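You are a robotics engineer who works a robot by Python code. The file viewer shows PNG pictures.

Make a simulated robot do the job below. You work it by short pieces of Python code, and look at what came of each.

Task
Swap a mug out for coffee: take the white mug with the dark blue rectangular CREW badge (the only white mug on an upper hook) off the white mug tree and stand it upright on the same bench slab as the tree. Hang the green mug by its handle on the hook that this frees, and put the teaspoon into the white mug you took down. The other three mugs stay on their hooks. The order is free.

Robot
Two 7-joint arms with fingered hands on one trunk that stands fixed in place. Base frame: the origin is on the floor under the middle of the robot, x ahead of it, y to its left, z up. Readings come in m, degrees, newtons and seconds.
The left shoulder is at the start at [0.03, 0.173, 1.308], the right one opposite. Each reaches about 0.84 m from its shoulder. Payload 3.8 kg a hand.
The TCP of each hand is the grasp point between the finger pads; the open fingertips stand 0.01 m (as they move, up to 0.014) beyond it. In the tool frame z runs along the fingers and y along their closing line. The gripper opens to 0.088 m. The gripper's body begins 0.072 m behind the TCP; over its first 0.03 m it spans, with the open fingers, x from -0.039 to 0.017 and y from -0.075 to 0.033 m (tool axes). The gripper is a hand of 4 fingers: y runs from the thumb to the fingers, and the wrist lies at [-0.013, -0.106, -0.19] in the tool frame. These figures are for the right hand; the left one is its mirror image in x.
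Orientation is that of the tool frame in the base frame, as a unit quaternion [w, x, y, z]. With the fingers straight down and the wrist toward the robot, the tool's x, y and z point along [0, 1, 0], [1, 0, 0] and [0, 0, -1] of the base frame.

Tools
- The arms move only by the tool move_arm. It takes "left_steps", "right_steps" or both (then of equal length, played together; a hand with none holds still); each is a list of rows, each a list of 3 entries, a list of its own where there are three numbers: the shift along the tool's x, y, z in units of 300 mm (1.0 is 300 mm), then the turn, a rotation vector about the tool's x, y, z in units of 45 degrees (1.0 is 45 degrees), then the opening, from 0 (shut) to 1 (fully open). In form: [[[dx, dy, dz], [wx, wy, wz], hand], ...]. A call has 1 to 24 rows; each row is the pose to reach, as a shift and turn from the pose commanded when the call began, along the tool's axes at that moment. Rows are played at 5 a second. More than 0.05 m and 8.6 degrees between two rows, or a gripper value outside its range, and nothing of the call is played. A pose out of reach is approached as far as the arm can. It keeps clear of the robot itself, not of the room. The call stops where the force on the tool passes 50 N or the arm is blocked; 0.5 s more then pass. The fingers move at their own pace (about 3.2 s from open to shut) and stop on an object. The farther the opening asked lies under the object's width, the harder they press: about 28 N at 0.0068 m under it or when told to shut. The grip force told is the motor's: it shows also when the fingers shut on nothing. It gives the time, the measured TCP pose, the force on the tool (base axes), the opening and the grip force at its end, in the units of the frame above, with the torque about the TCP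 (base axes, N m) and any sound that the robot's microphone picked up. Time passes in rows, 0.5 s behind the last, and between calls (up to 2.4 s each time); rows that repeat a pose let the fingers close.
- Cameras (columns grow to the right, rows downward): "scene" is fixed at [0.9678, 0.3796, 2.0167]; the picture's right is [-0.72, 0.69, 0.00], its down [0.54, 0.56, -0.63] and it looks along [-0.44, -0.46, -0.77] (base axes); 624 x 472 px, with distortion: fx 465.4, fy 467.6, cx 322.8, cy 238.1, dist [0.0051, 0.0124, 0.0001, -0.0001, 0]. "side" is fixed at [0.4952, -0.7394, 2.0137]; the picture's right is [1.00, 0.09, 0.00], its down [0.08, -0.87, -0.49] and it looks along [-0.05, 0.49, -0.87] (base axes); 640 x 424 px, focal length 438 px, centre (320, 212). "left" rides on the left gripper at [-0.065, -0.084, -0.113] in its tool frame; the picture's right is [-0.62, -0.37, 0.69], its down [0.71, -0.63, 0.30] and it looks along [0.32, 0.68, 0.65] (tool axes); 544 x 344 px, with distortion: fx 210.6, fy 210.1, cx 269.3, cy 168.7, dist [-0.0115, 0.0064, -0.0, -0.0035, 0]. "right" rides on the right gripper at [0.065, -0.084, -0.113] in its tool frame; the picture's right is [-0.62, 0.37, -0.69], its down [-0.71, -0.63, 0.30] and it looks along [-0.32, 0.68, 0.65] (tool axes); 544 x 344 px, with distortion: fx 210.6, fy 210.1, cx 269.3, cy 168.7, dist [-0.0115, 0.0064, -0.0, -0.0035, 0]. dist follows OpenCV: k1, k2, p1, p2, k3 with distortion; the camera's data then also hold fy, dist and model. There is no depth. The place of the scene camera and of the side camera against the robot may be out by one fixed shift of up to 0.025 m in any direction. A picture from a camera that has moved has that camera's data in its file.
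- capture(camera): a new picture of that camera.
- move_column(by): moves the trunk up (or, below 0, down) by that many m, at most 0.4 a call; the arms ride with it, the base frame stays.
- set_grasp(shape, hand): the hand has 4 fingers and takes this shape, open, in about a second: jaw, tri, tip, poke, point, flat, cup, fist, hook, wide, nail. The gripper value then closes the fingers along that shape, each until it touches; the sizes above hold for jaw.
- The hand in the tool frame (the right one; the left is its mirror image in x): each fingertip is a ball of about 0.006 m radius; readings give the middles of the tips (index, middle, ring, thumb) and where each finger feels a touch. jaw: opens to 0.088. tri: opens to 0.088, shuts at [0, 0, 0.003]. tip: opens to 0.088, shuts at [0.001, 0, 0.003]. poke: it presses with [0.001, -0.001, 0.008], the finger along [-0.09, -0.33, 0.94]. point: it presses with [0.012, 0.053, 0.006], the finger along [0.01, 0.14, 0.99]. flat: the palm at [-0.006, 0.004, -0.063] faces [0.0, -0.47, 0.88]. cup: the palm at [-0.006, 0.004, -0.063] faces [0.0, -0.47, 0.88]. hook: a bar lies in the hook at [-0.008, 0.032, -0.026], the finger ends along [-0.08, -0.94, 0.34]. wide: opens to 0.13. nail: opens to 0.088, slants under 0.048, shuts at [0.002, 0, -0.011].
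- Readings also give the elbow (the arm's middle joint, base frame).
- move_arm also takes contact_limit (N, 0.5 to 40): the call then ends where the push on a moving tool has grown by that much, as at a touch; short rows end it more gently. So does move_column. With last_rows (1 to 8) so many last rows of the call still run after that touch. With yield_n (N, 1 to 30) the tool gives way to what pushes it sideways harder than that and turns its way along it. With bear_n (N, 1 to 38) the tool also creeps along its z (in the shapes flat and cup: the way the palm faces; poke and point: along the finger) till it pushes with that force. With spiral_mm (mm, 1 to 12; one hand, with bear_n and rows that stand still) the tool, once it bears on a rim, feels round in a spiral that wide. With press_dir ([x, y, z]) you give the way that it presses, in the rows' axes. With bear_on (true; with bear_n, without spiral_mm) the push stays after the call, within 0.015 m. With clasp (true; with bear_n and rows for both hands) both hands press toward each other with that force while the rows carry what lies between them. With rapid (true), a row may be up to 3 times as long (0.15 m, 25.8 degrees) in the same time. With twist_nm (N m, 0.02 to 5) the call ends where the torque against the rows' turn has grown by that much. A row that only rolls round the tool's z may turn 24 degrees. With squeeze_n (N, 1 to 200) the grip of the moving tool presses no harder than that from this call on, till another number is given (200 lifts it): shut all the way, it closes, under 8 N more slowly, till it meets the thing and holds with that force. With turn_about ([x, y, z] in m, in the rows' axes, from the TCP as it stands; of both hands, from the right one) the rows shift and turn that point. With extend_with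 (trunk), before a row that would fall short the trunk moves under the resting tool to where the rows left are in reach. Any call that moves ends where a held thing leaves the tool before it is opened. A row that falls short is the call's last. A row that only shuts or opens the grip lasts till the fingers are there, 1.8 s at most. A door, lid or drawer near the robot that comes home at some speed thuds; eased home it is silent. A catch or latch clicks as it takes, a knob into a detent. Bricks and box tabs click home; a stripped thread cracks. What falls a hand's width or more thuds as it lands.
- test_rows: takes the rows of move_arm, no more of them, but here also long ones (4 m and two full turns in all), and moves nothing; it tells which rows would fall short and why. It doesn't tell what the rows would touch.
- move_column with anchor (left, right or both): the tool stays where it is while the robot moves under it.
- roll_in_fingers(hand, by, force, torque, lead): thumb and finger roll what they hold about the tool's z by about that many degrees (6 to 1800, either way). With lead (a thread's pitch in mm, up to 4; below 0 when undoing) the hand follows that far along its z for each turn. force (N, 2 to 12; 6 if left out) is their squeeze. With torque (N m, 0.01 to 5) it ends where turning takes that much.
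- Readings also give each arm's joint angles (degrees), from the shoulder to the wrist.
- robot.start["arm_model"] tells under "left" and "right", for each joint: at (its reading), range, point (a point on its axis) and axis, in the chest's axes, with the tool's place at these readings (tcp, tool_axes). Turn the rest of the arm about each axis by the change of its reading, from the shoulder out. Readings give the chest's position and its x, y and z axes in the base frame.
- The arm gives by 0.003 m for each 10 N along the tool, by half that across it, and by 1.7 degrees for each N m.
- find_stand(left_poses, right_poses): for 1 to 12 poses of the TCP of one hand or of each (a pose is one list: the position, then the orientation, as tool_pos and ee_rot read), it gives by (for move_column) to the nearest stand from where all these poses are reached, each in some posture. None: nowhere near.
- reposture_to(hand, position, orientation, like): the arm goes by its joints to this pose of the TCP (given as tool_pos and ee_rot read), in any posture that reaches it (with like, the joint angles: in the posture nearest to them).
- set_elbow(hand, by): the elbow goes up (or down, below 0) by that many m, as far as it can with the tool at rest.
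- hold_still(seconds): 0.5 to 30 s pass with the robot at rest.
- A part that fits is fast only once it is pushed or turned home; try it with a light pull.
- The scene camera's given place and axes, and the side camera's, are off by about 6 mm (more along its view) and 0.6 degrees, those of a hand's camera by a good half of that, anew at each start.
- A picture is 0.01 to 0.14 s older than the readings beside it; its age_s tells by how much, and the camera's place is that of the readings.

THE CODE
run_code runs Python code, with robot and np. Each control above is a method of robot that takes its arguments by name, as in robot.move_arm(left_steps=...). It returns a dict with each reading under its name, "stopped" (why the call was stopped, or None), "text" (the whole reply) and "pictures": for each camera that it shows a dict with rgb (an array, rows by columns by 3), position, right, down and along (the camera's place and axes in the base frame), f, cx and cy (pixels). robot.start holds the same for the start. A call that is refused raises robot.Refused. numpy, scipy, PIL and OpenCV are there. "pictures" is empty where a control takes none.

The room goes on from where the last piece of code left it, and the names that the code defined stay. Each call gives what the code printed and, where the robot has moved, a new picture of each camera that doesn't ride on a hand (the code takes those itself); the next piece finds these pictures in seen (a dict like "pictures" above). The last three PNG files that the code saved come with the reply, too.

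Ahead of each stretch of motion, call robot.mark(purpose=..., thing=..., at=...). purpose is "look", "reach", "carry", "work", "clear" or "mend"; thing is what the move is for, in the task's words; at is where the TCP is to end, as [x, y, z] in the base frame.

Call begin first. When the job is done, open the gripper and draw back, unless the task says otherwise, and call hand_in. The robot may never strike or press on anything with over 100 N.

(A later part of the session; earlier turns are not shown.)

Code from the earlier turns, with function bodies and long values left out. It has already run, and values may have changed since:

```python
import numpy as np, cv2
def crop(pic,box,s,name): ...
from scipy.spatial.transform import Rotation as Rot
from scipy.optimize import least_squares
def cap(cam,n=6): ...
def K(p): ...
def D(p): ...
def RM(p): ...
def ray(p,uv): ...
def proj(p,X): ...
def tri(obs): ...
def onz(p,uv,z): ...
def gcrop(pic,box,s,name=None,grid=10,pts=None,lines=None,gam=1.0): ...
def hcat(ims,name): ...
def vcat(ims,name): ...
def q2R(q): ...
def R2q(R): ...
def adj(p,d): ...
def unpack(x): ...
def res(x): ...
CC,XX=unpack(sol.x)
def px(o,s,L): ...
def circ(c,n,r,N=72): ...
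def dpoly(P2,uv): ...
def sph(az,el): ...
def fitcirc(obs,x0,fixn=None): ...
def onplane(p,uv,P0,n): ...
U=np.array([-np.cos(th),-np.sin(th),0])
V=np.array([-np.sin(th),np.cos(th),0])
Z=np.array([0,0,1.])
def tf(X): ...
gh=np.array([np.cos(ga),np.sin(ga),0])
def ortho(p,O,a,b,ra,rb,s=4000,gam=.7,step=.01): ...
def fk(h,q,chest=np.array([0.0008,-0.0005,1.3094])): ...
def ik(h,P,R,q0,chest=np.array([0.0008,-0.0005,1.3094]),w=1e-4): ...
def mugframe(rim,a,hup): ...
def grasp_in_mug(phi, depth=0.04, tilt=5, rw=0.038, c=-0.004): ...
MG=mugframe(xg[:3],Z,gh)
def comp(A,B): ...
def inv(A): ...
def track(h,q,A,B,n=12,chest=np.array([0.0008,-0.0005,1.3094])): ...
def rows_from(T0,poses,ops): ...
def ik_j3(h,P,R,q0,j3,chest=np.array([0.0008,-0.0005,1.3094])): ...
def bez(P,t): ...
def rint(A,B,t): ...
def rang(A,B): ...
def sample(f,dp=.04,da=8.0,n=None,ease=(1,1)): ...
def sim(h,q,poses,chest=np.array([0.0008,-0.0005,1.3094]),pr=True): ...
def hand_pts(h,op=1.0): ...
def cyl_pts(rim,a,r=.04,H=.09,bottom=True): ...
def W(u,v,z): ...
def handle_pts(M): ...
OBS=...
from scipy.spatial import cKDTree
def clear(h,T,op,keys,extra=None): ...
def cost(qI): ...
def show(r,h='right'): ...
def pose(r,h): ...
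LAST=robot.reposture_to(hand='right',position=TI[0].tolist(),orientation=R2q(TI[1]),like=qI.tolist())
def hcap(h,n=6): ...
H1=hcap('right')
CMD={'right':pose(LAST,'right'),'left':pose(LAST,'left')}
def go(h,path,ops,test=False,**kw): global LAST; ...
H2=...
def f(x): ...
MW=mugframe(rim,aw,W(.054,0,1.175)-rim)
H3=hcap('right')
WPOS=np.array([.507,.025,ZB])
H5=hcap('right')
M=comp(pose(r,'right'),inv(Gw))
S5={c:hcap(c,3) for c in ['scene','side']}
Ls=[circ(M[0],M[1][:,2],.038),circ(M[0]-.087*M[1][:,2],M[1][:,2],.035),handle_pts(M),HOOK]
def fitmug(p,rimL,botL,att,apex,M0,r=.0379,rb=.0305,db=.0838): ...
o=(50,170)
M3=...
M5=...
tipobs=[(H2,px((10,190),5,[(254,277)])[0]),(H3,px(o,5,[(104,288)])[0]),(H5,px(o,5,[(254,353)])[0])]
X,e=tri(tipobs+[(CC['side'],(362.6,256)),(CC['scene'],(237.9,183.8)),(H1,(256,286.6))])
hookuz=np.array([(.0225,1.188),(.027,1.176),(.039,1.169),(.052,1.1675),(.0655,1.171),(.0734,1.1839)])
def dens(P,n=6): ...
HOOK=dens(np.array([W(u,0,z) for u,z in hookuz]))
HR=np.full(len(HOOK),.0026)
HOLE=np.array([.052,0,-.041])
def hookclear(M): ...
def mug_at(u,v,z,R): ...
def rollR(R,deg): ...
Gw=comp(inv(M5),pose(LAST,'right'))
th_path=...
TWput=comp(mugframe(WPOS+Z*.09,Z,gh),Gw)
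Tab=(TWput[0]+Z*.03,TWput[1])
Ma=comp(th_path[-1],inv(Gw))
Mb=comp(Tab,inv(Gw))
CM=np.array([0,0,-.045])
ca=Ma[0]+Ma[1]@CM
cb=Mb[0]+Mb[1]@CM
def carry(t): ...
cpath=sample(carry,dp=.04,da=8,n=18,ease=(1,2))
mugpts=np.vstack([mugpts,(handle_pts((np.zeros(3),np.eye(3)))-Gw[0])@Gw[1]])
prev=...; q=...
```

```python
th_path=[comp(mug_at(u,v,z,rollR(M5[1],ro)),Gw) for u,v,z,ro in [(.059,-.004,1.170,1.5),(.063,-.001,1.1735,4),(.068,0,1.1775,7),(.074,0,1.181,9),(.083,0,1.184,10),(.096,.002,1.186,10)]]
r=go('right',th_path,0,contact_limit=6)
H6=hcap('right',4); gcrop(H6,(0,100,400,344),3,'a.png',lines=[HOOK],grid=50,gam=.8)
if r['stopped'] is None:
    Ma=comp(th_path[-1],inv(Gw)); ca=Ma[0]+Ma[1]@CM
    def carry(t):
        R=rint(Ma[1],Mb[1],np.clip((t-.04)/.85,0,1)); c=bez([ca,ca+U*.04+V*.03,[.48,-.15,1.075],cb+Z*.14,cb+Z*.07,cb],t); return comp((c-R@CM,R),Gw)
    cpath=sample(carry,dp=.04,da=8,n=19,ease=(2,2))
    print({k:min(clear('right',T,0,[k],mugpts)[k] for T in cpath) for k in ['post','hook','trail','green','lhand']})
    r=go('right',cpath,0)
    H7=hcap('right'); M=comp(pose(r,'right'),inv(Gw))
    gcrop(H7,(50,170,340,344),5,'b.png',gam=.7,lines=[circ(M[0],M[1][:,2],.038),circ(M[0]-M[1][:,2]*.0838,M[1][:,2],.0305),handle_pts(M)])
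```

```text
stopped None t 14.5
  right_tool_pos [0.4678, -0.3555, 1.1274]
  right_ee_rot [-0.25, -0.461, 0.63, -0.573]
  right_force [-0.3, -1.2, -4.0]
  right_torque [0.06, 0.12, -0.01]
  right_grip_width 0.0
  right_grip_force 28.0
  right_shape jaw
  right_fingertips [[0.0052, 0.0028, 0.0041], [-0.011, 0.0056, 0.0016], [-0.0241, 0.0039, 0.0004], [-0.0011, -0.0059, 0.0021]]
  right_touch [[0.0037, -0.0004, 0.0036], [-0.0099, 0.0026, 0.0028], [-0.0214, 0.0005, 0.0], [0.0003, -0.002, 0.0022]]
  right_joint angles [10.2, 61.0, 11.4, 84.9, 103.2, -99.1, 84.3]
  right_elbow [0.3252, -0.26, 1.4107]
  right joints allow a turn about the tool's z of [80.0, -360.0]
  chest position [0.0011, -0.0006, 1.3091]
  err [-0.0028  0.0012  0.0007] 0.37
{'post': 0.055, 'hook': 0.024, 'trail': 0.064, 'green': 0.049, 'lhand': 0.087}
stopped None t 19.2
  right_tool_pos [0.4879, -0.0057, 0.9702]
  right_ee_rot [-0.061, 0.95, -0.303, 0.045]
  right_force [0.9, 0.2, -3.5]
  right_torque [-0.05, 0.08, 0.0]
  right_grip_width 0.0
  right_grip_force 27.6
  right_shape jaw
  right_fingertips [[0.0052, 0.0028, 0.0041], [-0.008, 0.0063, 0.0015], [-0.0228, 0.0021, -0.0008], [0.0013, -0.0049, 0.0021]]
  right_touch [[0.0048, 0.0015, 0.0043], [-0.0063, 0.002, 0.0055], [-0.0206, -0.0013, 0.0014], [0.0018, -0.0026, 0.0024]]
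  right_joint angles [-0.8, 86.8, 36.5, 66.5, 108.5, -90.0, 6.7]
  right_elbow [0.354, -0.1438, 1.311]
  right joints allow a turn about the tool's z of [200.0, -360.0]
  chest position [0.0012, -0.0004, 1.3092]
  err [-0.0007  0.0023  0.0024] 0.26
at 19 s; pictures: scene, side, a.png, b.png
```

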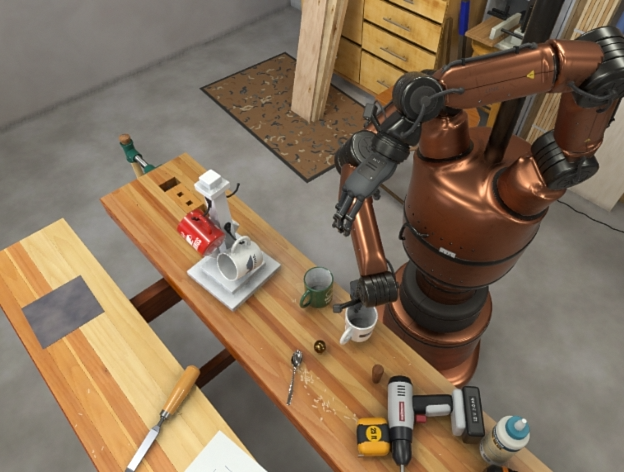

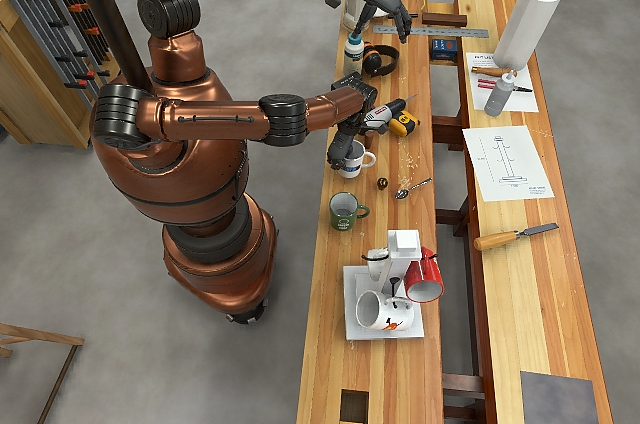

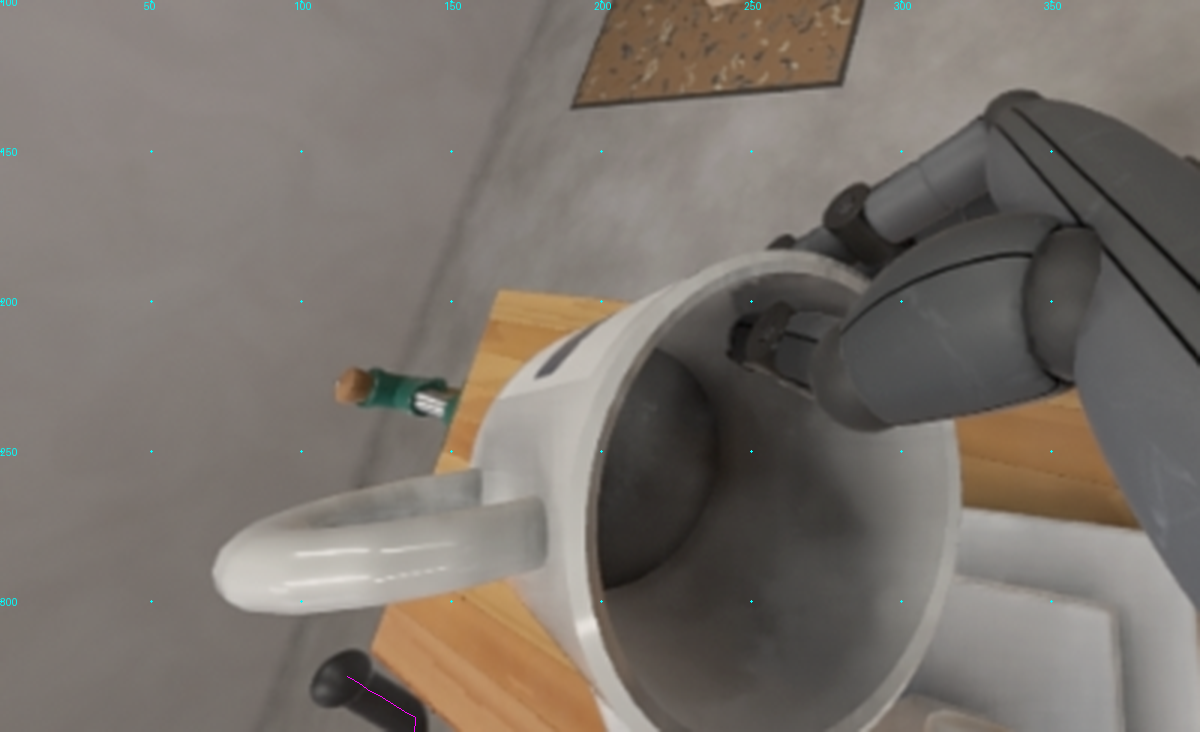

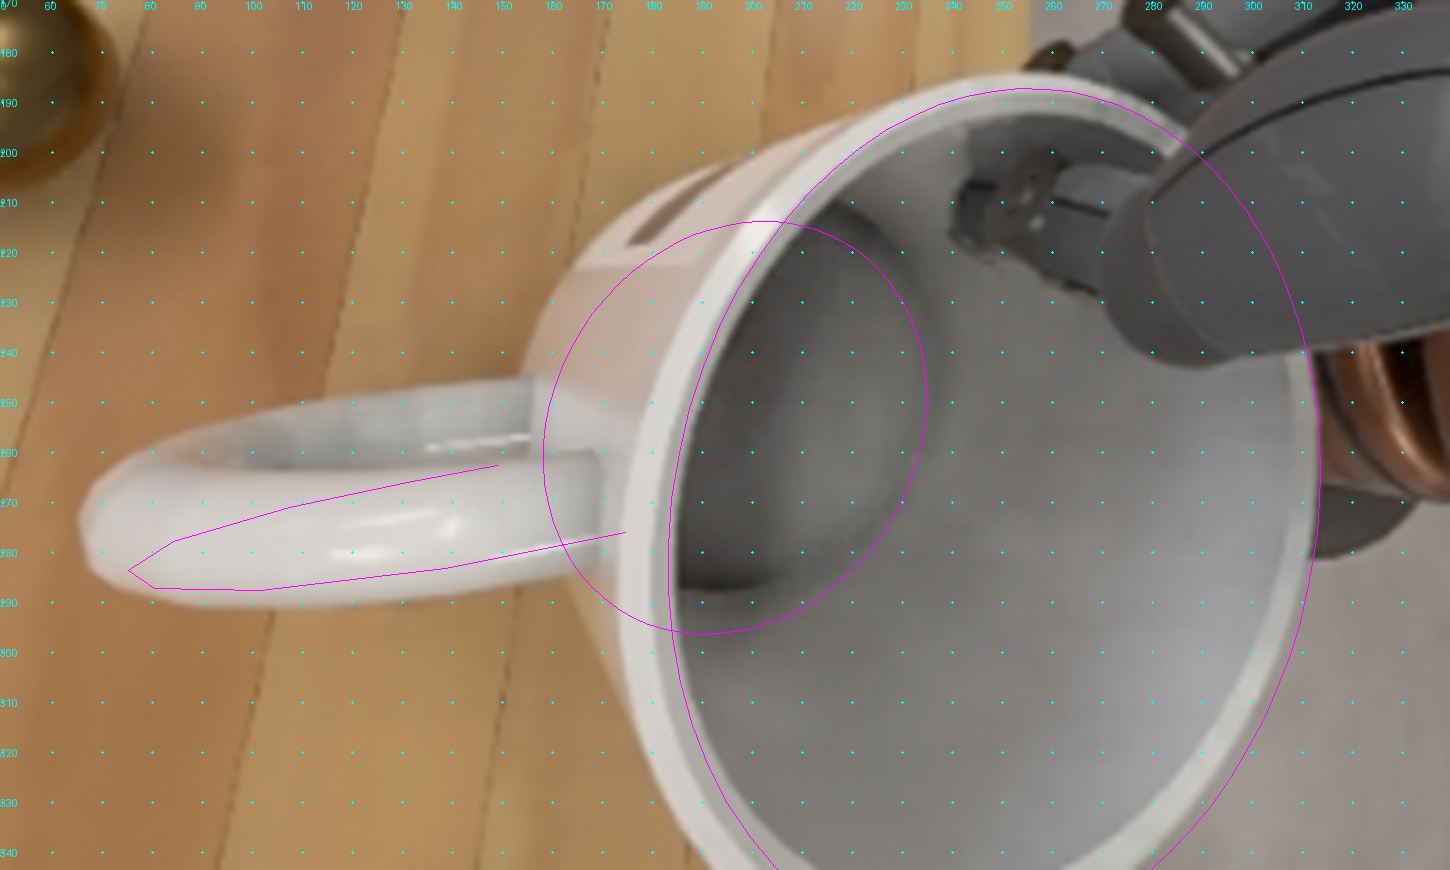

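```python
M7=fitmug(H7,px(o,5,[(652,560),(668,420),(720,295),(800,195),(900,122),(1020,92),(1120,108),(1305,450),(1293,600),(1240,740),(1130,860),(672,730),(745,855)]),px(o,5,[(840,200),(905,255),(938,350),(915,460),(840,550),(760,588),(700,591)]),*px(o,5,[(602,508),(78,520)]),M)
print(M7[0],M7[1][:,2])
CMD['right']=pose(LAST,'right'); A=CMD['right']
Gw=comp(inv(M7),A); Tp=comp(mugframe(WPOS+Z*.088,Z,M7[1][:,0]),Gw); print(Tp[0],rang(A[1],Tp[1]))
if rang(A[1],Tp[1])<10:
    path=[(A[0]+(Tp[0]+Z*.012-A[0])*t,rint(A[1],Tp[1],t)) for t in (.25,.5,.75,1)]+[(Tp[0]+Z*z,Tp[1]) for z in np.arange(.009,-.0091,-.003)]
    r=go('right',path,0,contact_limit=3)
    H8=hcap('right'); M=comp(pose(r,'right'),inv(Gw)); print(M[0])
    gcrop(H8,(0,100,400,344),3,'a.png',lines=[circ(M[0],M[1][:,2],.038),circ(M[0]-M[1][:,2]*.0838,M[1][:,2],.0305)],grid=50,gam=.8)
```

```text
[ 1.1  0.3  0.7  0.2  0.3  0.   0.   2.   0.2  1.2  0.1  0.2  0.1  0.9
  0.2  0.2  0.1  0.   0.2  0.2  1.5 -0.8]
[0.50703963 0.02775685 1.00343822] [0.02854372 0.06343718 0.99757756]
[ 0.48881662 -0.00624575  0.93417357] 3.9892869215802844
stopped stopped in row 9 (right hand): the force on the tool changed by as much as was asked; the commanded pose now lies on the row's line, as far along as the tool got t 21.7
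  right_tool_pos [0.4878, -0.0066, 0.9364]
  right_ee_rot [-0.097, 0.947, -0.303, 0.045]
  right_force [0.9, -0.3, -2.1]
  right_torque [-0.12, 0.1, -0.02]
  right_grip_width 0.0
  right_grip_force 28.4
  right_shape jaw
  right_fingertips [[0.0052, 0.0028, 0.0041], [-0.008, 0.0063, 0.0015], [-0.0235, 0.0024, 0.0008], [0.0013, -0.0049, 0.0021]]
  right_touch [[0.0048, 0.0008, 0.0039], [-0.0056, 0.0021, 0.0054], [-0.0194, -0.0009, 0.001], [0.0007, -0.0028, 0.0022]]
  right_joint angles [1.8, 89.0, 35.9, 67.3, 106.4, -83.9, 6.5]
  right_elbow [0.3539, -0.1556, 1.2887]
  right joints allow a turn about the tool's z of [200.0, -190.0]
  chest position [0.0009, -0.0004, 1.3092]
  stopped in row 9 (right hand) the force on the tool changed by as much as was asked; the commanded pose now lies on the row's line, as far along as the tool got
  err [-0.001  -0.0004  0.0112] 0.5
[0.50613004 0.02450582 0.97227344]
at 22 s; pictures: scene, side, a.png
```

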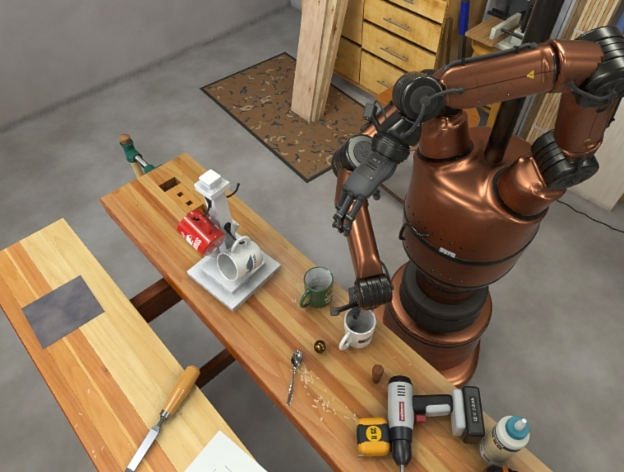

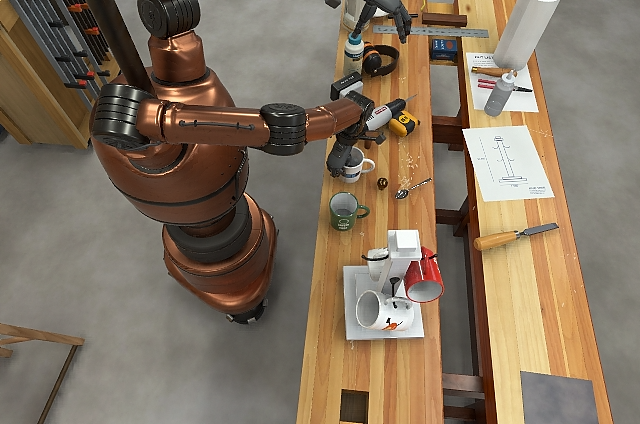

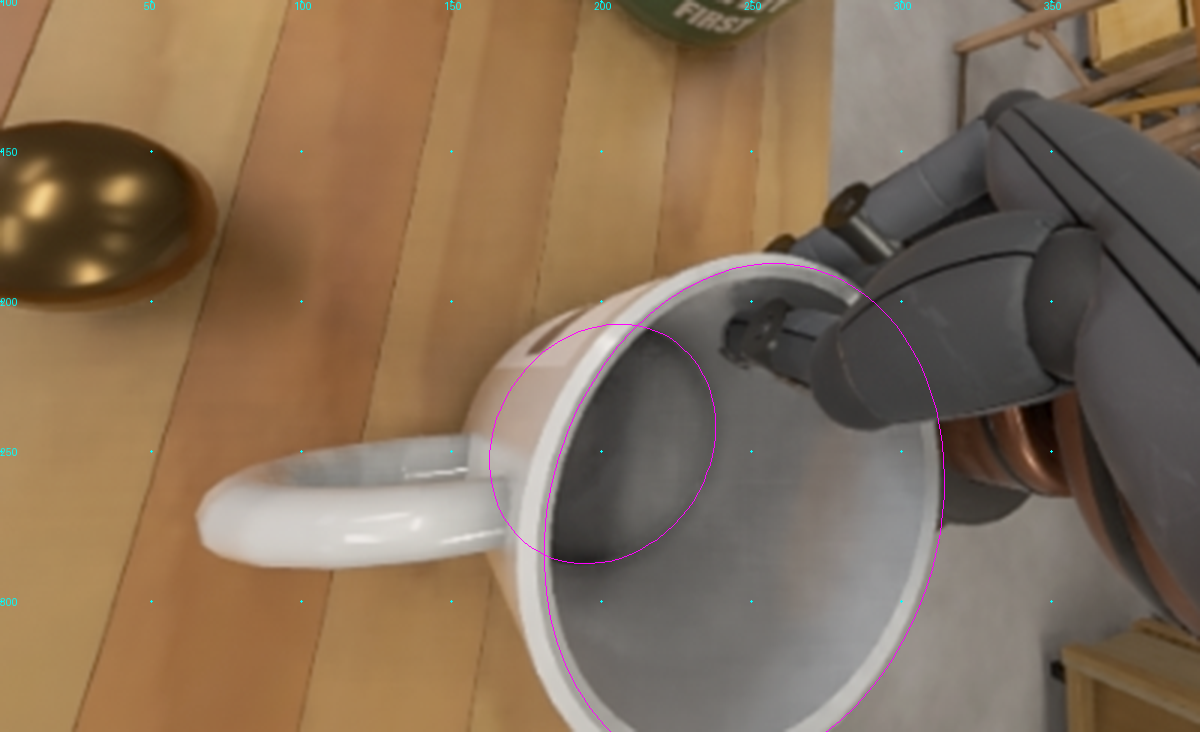

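```python
MWs=mugframe(M[0],Z,M[1][:,0]); OBS['white']=np.vstack([cyl_pts(MWs[0],Z),handle_pts(MWs)])
Gg=grasp_in_mug(130,depth=.039,tilt=11,rw=.0358); TG=comp(MG,Gg)
A=CMD['right']
robot.mark(purpose='clear',thing='white CREW mug',at=(A[0]+Z*.065).tolist())
r=go('right',[A],.35)
robot.mark(purpose='reach',thing='green mug',at=TG[0].tolist())
PG=(TG[0]+Z*.065,TG[1])
path=sample(lambda t:(bez([A[0],A[0]+Z*.07,A[0]+Z*.12,PG[0]+Z*.05,PG[0]],t),rint(A[1],TG[1],t)),dp=.03,ease=(1,1))
cl=[clear('right',T,.35,['white','green']) for T in path]; print(cl)
if min(min(c.values()) for c in cl)>.006:
    r=go('right',path,.35)
    H9=hcap('right')
    gcrop(H9,(0,100,400,344),3.5,'a.png',lines=[circ(MG[0],Z,.038),circ(MG[0]-Z*.0838,Z,.0305),handle_pts(MG)],grid=50,gam=.8)
```

```text
stopped None t 23.1
  right_tool_pos [0.4867, -0.0058, 0.9369]
  right_ee_rot [-0.097, 0.947, -0.303, 0.045]
  right_force [0.1, -0.7, -0.1]
  right_mean force [-0.07, -0.35, -0.04]
  right_torque [-0.02, 0.03, -0.05]
  right_grip_width 0.0319
  right_grip_force 0.0
  right_shape jaw
  right_fingertips [[0.0047, 0.0211, 0.0032], [-0.0091, 0.0206, 0.0033], [-0.0236, 0.0221, -0.0004], [-0.0005, -0.0217, 0.0023]]
  right_joint angles [1.7, 89.1, 35.9, 67.2, 106.4, -83.9, 6.6]
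  right_elbow [0.3518, -0.1547, 1.2902]
  right joints allow a turn about the tool's z of [200.0, -190.0]
  chest position [0.0009, -0.0003, 1.3092]
  err [-0.0011  0.0008  0.0005] 0.0
[{'white': 0.011, 'green': 0.048}, {'white': 0.013, 'green': 0.052}, {'white': 0.029, 'green': 0.057}, {'white': 0.046, 'green': 0.053}, {'white': 0.063, 'green': 0.05}, {'white': 0.08, 'green': 0.051}, {'white': 0.099, 'green': 0.049}, {'white': 0.117, 'green': 0.042}, {'white': 0.131, 'green': 0.029}, {'white': 0.132, 'green': 0.02}]
stopped None t 25.5
  right_tool_pos [0.4773, -0.1685, 0.999]
  right_ee_rot [-0.092, 0.952, -0.291, 0.031]
  right_force [-0.3, -0.2, 0.4]
  right_torque [0.01, 0.01, 0.05]
  right_grip_width 0.032
  right_grip_force 0.0
  right_shape jaw
  right_fingertips [[0.0043, 0.0212, 0.003], [-0.0091, 0.0206, 0.0033], [-0.0236, 0.0221, -0.0004], [-0.0005, -0.0217, 0.0023]]
  right_joint angles [21.0, 68.8, 36.5, 89.9, 104.7, -82.5, -1.1]
  right_elbow [0.3295, -0.29, 1.3628]
  right joints allow a turn about the tool's z of [220.0, -340.0]
  chest position [0.0009, -0.0002, 1.3096]
  err [-0.0015 -0.0013  0.0002] 0.36
at 25 s; pictures: scene, side, a.png
```

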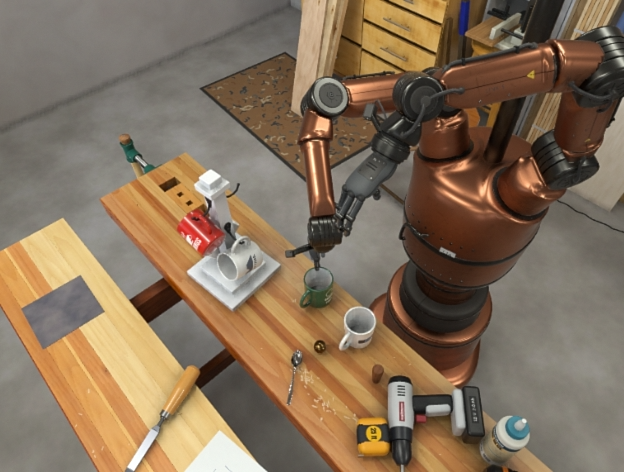

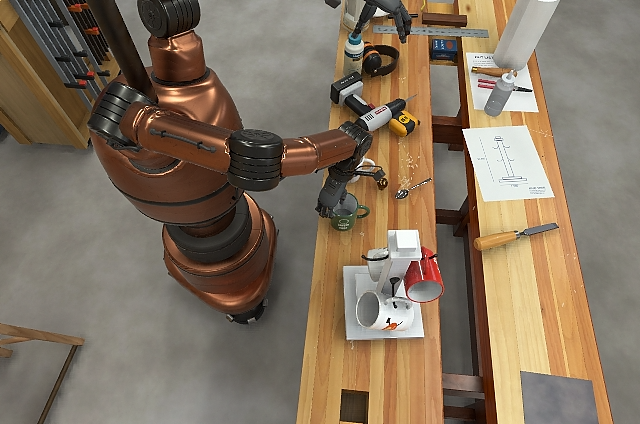

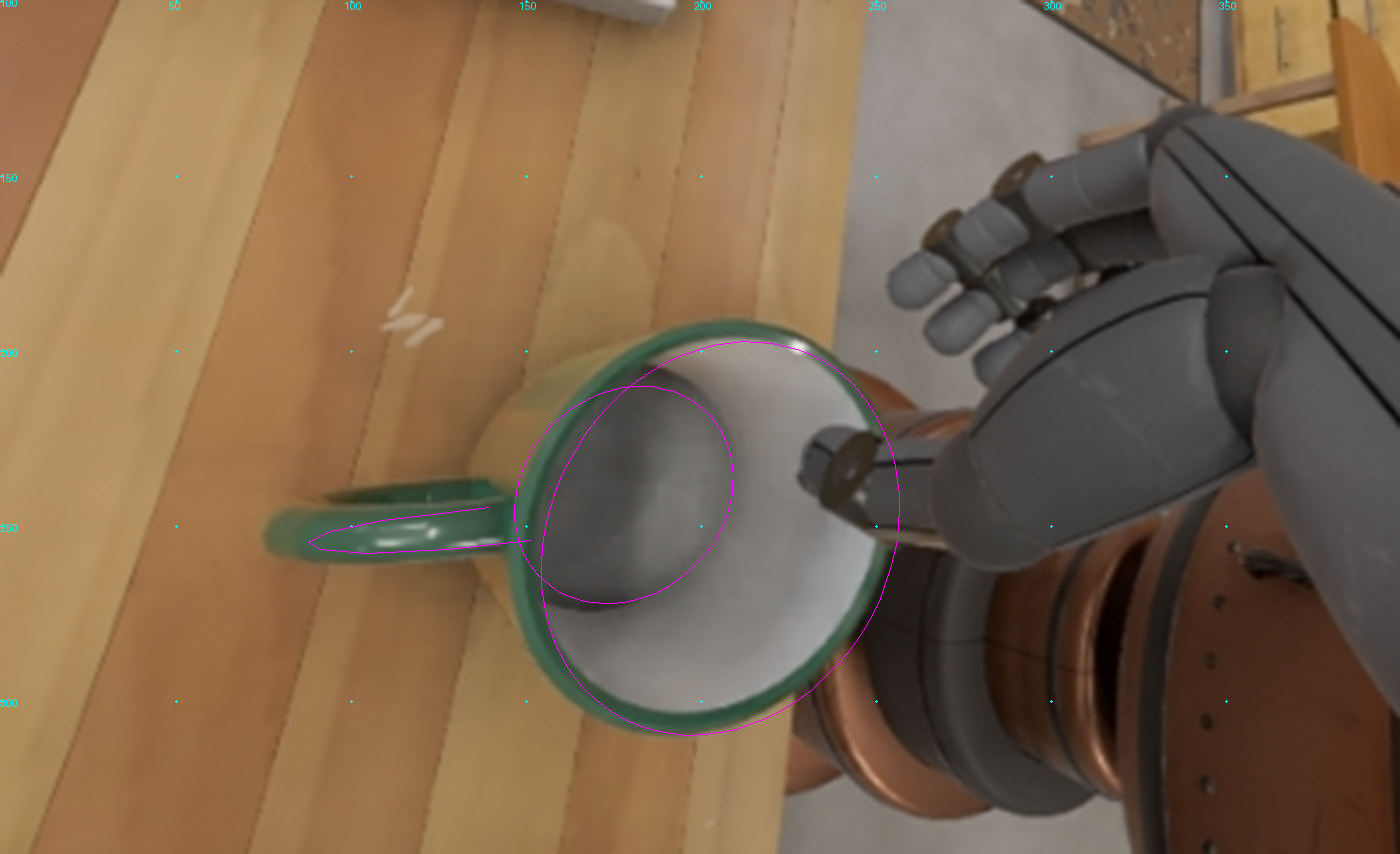

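```python
T9=pose(LAST,'right')
tp=T9[0]+np.array([[.005,.0212,.0027],[-.009,.0214,.0033],[-.0233,.0214,0],[0,-.0215,.0023]])@T9[1].T
Ls=[circ(t,t-H9['position'],.006) for t in tp]
a=gcrop(H9,(215,150,315,255),8,lines=Ls,gam=.7); b=gcrop(H9['raw'],(215,150,315,255),8,lines=Ls,gam=.7); hcat([a,b],'a.png')
print(T9[1].T@(H9['raw']['position']-T9[0]),T9[1].T@(H9['position']-T9[0]))
o9=(0,100)
g9=px(o9,3.5,[(735,329),(650,352),(570,425),(525,520),(525,620),(580,695),(680,722),(780,690),(850,620),(882,550),(865,405),(810,352)])
xg9,e=fitcirc([(H9,g9)],np.r_[MG[0],.038],fixn=[0,0,1]); print(xg9,e)
def f(x): return [dpoly(proj(H9,circ([x[0],x[1],.972],Z,x[2],144)),np.array(uv)) for uv in g9]
s=least_squares(f,[.497,-.135,.038],x_scale=.01); print(s.x,np.round(s.fun,1))
S9={c:hcap(c,3) for c in ['scene','side']}
hcat([gcrop(S9['side'],(305,185,375,240),12,lines=[circ(t,t-S9['side']['position'],.006) for t in tp]+[circ(MG[0],Z,.038)],gam=.6),gcrop(S9['scene'],(295,245,345,300),12,lines=[circ(t,t-S9['scene']['position'],.006) for t in tp]+[circ(MG[0],Z,.038)],gam=.6)],'b.png')
```

```text
[ 0.06646556 -0.08527712 -0.11401457] [ 0.06372371 -0.08493995 -0.11285948]
[ 0.20006106 -0.06301506  0.25719743  0.21423867] [0.5 0.4 1.3 0.2 1.4 0.5 1.  0.6 0.1 0.5 0.6 0.1]
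[ 0.49929984 -0.1368099   0.03807363] [0.5 0.4 1.3 0.2 1.4 0.5 1.  0.6 0.1 0.5 0.6 0.1]
at 25 s; pictures: a.png, b.png
```

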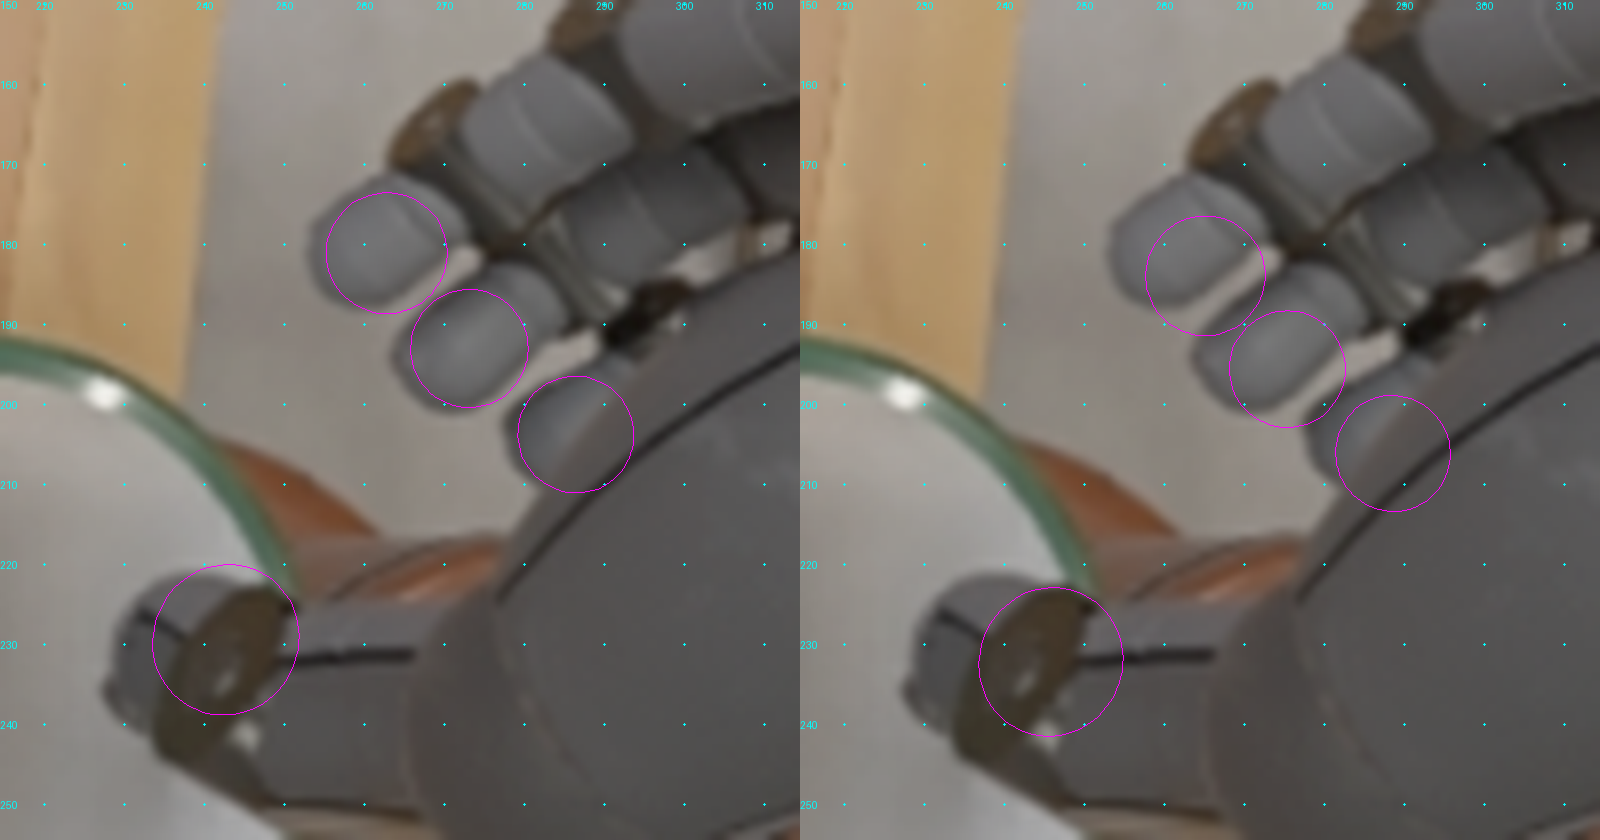

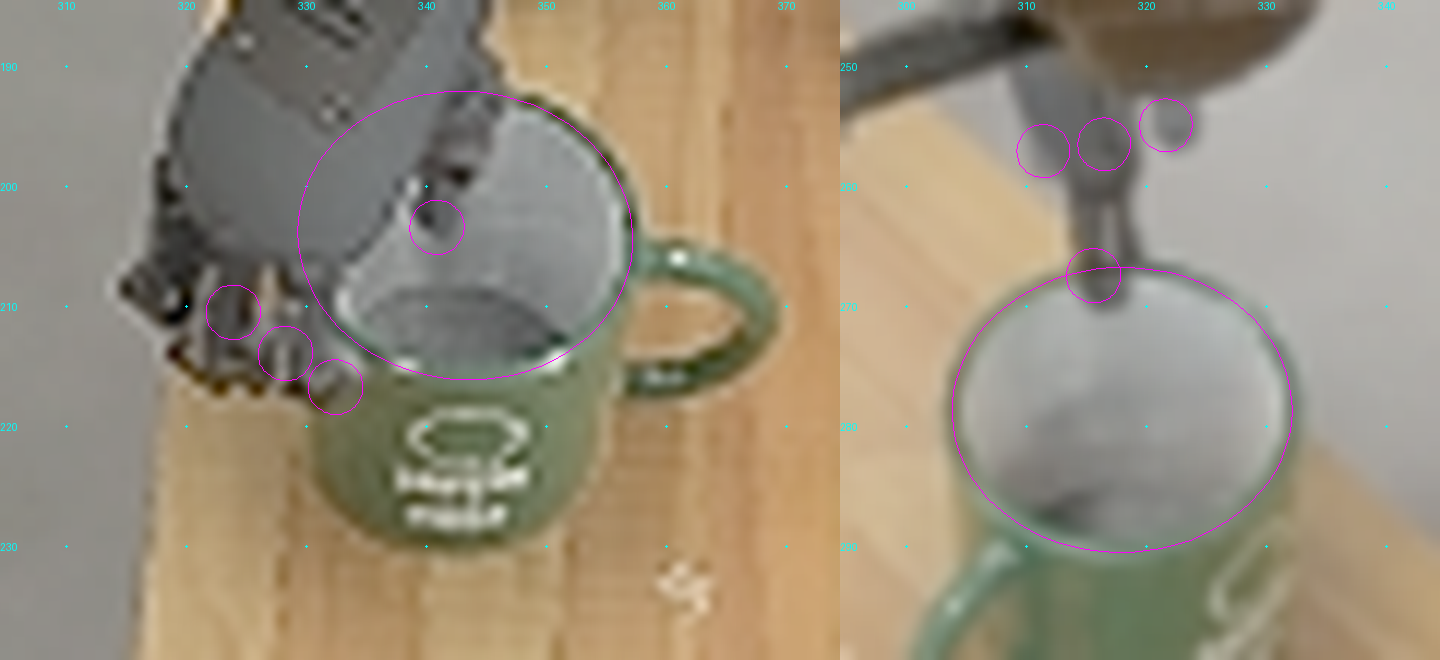

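```python
MG=mugframe([.498,-.1364,.972],Z,gh); TG=comp(MG,Gg)
CMD['right']=pose(LAST,'right'); A=CMD['right']
path=sample(lambda t:(bez([A[0],TG[0]+Z*.045,TG[0]],t),TG[1]),dp=.016,ease=(1,2))
r=go('right',path,.35)
if r['stopped'] is None and 'right_touch' not in r:
    H10=hcap('right')
    r=go('right',[CMD['right']],0.0)
    H11=hcap('right')
    Ls=[circ(MG[0],Z,.038),circ(MG[0]-Z*.0838,Z,.0305),handle_pts(MG)]
    gcrop(H10,(50,170,340,344),5,'a.png',lines=Ls,gam=.7); gcrop(H11,(50,170,340,344),5,'b.png',lines=Ls,gam=.7)
```

```text
stopped None t 26.9
  right_tool_pos [0.4817, -0.1674, 0.934]
  right_ee_rot [-0.09, 0.952, -0.292, 0.027]
  right_force [-0.4, -0.5, -0.6]
  right_torque [0.0, 0.01, 0.0]
  right_grip_width 0.032
  right_grip_force 0.0
  right_shape jaw
  right_fingertips [[0.0043, 0.0212, 0.003], [-0.0091, 0.0206, 0.0033], [-0.0236, 0.0221, -0.0004], [-0.0005, -0.0217, 0.0023]]
  right_joint angles [20.4, 77.3, 32.3, 82.6, 101.4, -78.8, -2.2]
  right_elbow [0.3379, -0.2752, 1.3141]
  right joints allow a turn about the tool's z of [220.0, -340.0]
  chest position [0.0009, -0.0004, 1.3096]
  err [0.0008 0.0013 0.001 ] 0.23
stopped None t 29.4
  right_tool_pos [0.4822, -0.1677, 0.9337]
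  right_ee_rot [-0.089, 0.952, -0.292, 0.027]
  right_force [-0.5, 0.1, -0.5]
  right_mean force [-0.19, -0.32, 0.07]
  right_torque [-0.08, -0.01, 0.04]
  right_grip_width 0.0014
  right_grip_force 27.0
  right_shape jaw
  right_fingertips [[0.005, 0.0047, 0.0028], [-0.0077, 0.0069, 0.0015], [-0.0234, 0.0031, -0.0006], [0.0002, -0.005, 0.0023]]
  right_touch [[0.0037, 0.0026, 0.004], [-0.0065, 0.0028, 0.0027], [-0.0203, -0.0003, 0.0], [-0.0005, -0.0013, 0.0016]]
  right_joint angles [20.3, 77.4, 32.3, 82.5, 101.3, -78.9, -2.2]
  right_elbow [0.3386, -0.2758, 1.3152]
  right joints allow a turn about the tool's z of [220.0, -340.0]
  chest position [0.001, -0.0004, 1.3096]
  err [0.0013 0.001  0.0007] 0.33
at 29 s; pictures: scene, side, a.png, b.png
```

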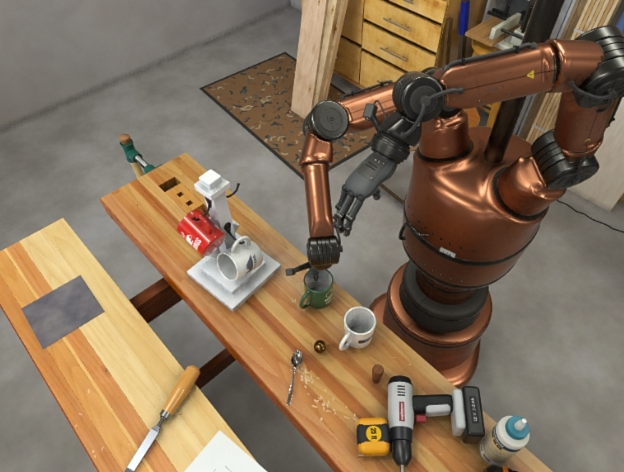

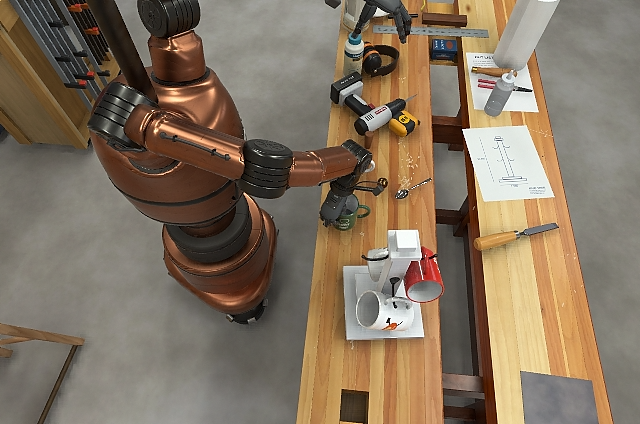

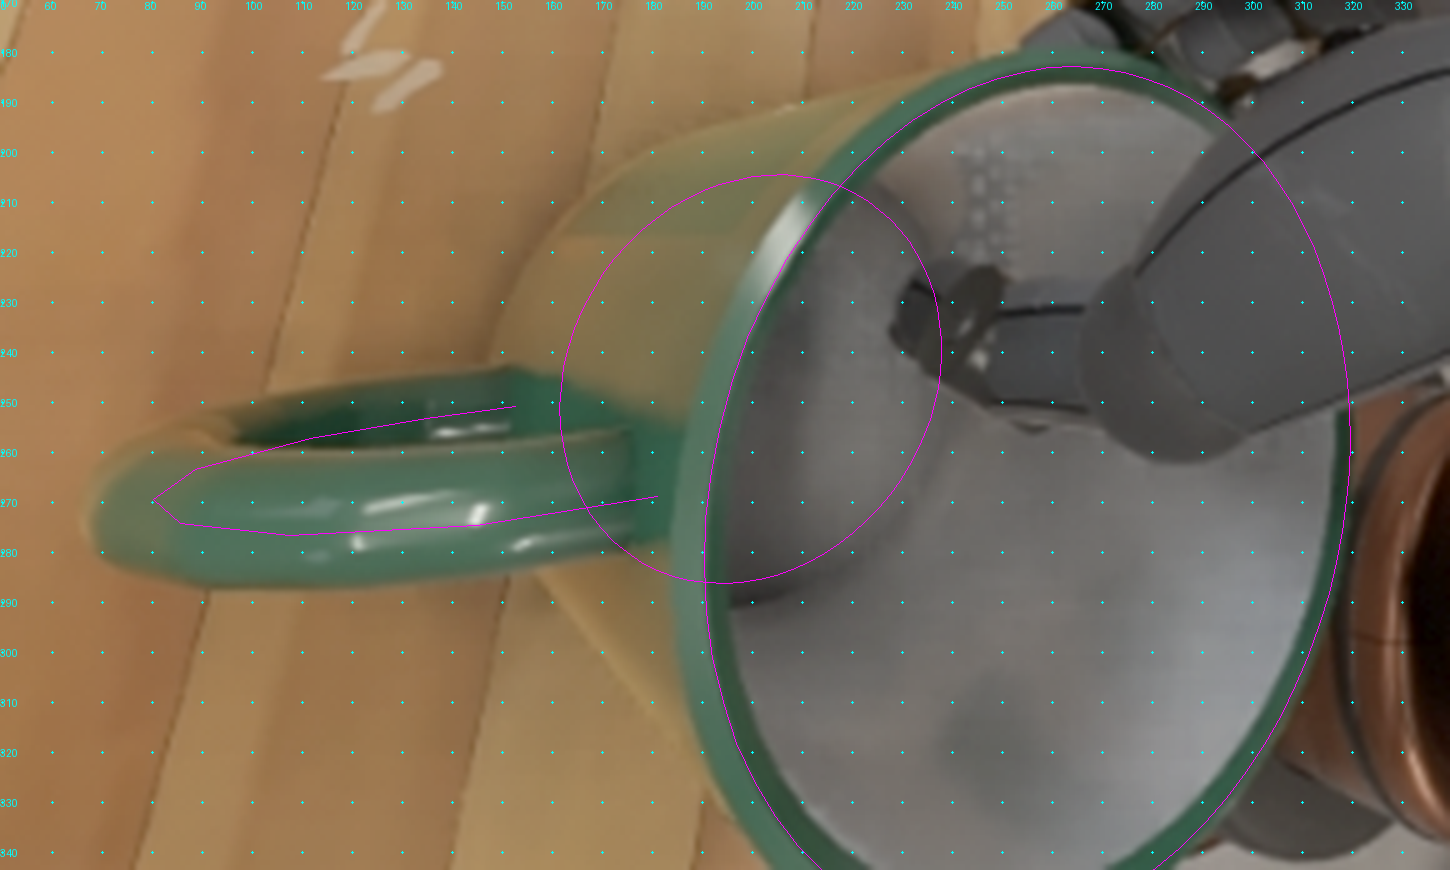

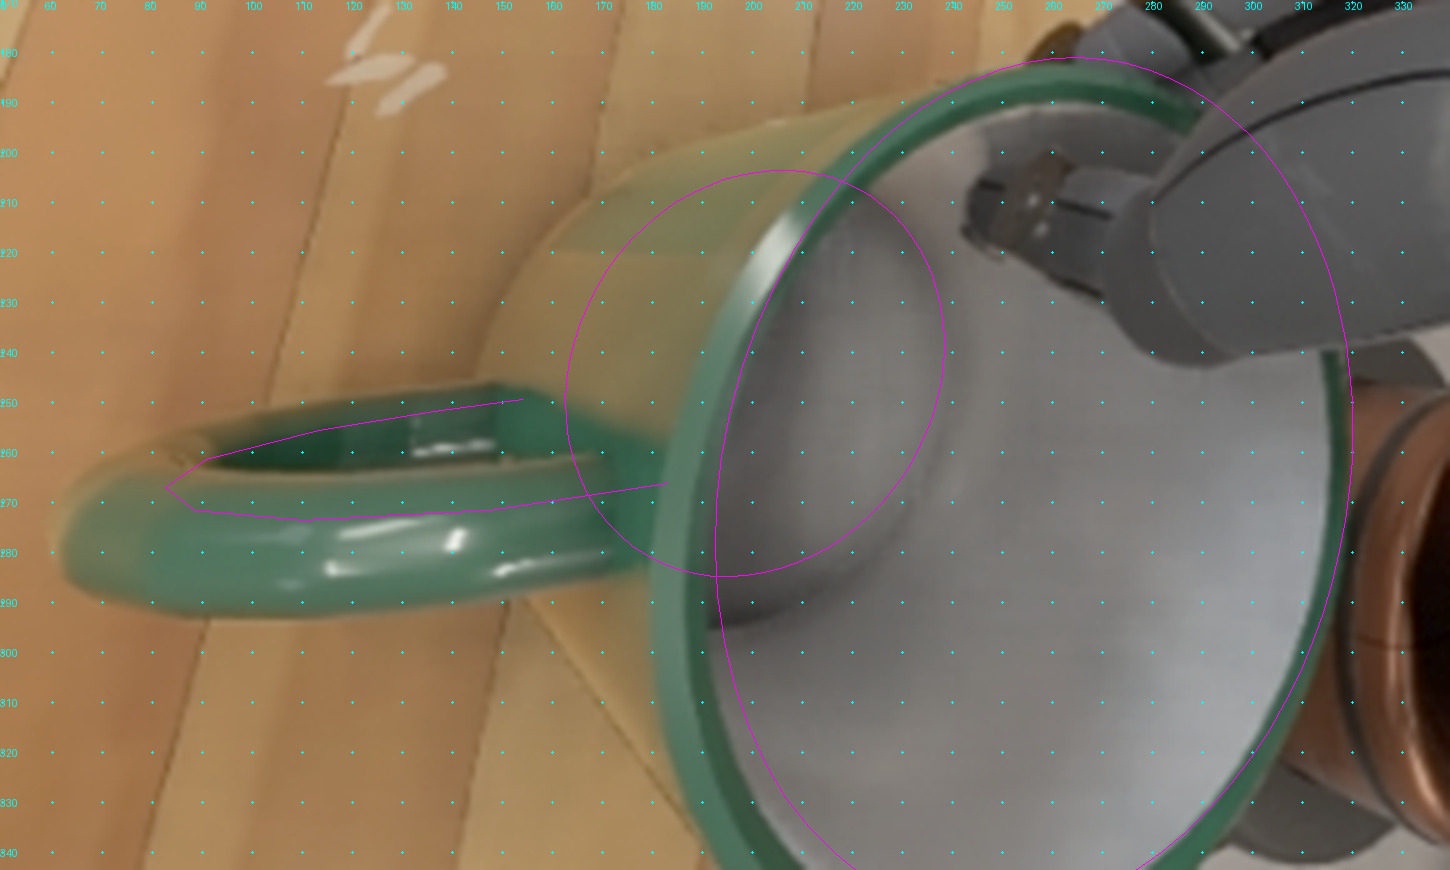

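```python
rim11=px(o,5,[(682,560),(697,420),(748,290),(830,185),(930,113),(1055,82),(1150,97),(1340,450),(1328,600),(1280,740),(1180,855),(700,740),(765,855)])
bot11=px(o,5,[(880,205),(945,270),(965,360),(935,480),(860,572),(790,613),(720,630)])
for rb in [.033,.034,.035]:
    M11=fitmug(H11,rim11,bot11,*px(o,5,[(618,513),(55,548)]),MG,r=.038,rb=rb); print(M11[0],M11[1][:,2])
M11=fitmug(H11,rim11,bot11,*px(o,5,[(618,513),(55,548)]),MG,r=.038,rb=.034)
A=pose(LAST,'right'); CMD['right']=A
Gg=comp(inv(M11),A)
Rh=mugframe([0,0,0],V*np.cos(np.radians(15))+Z*np.sin(np.radians(15)),Z)[1]
Mb=mug_at(.103,0,1.186,rollR(Rh,15)); Ma=M11
ca=Ma[0]+Ma[1]@CM; cb=Mb[0]+Mb[1]@CM
def carry(t):
    R=rint(Ma[1],Mb[1],np.clip((t-.06)/.82,0,1)); c=bez([ca,ca+Z*.09,[.485,-.22,1.11],cb+U*.035+V*.035,cb],t); return comp((c-R@CM,R),Gg)
cpath=sample(carry,dp=.035,da=8,n=21,ease=(2,2))
mugpts=(np.vstack([cyl_pts([0,0,0],Z)[::3],handle_pts((np.zeros(3),np.eye(3)))])-Gg[0])@Gg[1]
cl={k:min(clear('right',T,0,[k],mugpts)[k] for T in cpath) for k in ['post','hook','trail','white','lhand']}; print(cl)
print(sim('right',np.array(LAST['right_joint angles']),cpath,pr=False))
r=go('right',cpath,0,test=True)
if 'every row is in reach' in r['text'] and min(cl.values())>.012 and M11[1][2,2]>.995:
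    robot.mark(purpose='carry',thing='green mug',at=comp(mug_at(.055,-.004,1.157,rollR(Rh,7)),Gg)[0].tolist())
    r=go('right',cpath,0)
    H12=hcap('right'); M=comp(pose(r,'right'),inv(Gg)); S12={c:hcap(c,3) for c in ['scene','side']}
    Ls=[circ(M[0],M[1][:,2],.038),circ(M[0]-.0838*M[1][:,2],M[1][:,2],.034),handle_pts(M),HOOK]
    gcrop(H12,(50,170,340,344),5,'a.png',lines=Ls,gam=.7)
    hcat([gcrop(S12['scene'],(220,155,290,225),10,lines=Ls),gcrop(S12['side'],(320,230,390,300),10,lines=Ls)],'b.png')
```

```text
[ 1.2  0.   0.5  0.   0.1  0.1  0.6  1.3  0.2  1.1  0.9  0.5  0.2  0.4
  1.2  0.4  0.4  0.5  0.1  1.4  0.6 -0.3]
[ 0.49973459 -0.13380521  0.97092235] [ 0.04073225 -0.01713225  0.99902321]
[ 1.   0.3  0.7  0.1  0.2  0.3  0.4  1.   0.2  1.4  0.7  0.4  0.1  0.8
  0.7  0.4  0.2  0.5  0.4  0.4  0.5 -0.3]
[ 0.49989154 -0.13383043  0.97122513] [ 0.02985888 -0.01180625  0.9994844 ]
[ 0.9  0.5  0.9  0.3  0.2  0.6  0.1  0.7  0.6  1.8  0.5  0.3  0.5  1.9
  0.2  0.4  0.1  0.5  0.8  0.7  0.4 -0.2]
[ 0.50006254 -0.13386994  0.97154774] [ 0.01877832 -0.00675546  0.99980085]
[ 1.   0.3  0.7  0.1  0.2  0.3  0.4  1.   0.2  1.4  0.7  0.4  0.1  0.8
  0.7  0.4  0.2  0.5  0.4  0.4  0.5 -0.3]
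{'post': 0.056, 'hook': 0.023, 'trail': 0.061, 'white': 0.078, 'lhand': 0.129}
[  11.52093895   63.56441067   11.59857931   84.44424908   99.97783508
 -104.24680105   84.40778362]
every row is in reach
right fingertips at the last pose, as now bent (base frame): [[0.454, -0.37, 1.13], [0.457, -0.366, 1.117], [0.467, -0.361, 1.106], [0.465, -0.367, 1.129]]
stopped None t 34.1
  right_tool_pos [0.4604, -0.3658, 1.1267]
  right_ee_rot [-0.29, -0.468, 0.597, -0.584]
  right_force [-0.5, -0.4, -3.8]
  right_torque [0.05, 0.14, 0.01]
  right_grip_width 0.0
  right_grip_force 27.9
  right_shape jaw
  right_fingertips [[0.0059, 0.0033, 0.0029], [-0.0084, 0.0066, 0.0022], [-0.0233, 0.0028, -0.0009], [-0.0014, -0.0049, 0.0006]]
  right_touch [[0.0051, 0.0012, 0.004], [-0.0077, 0.003, 0.0025], [-0.0212, 0.0, -0.0004], [-0.0003, -0.0023, 0.002]]
  right_joint angles [7.0, 62.5, 4.6, 84.9, 104.8, -99.6, 83.4]
  right_elbow [0.3284, -0.2432, 1.4057]
  right joints allow a turn about the tool's z of [80.0, -360.0]
  chest position [0.0013, -0.0004, 1.3091]
  err [-0.0014 -0.0008 -0.0019] 0.44
at 34 s; pictures: scene, side, a.png, b.png
```

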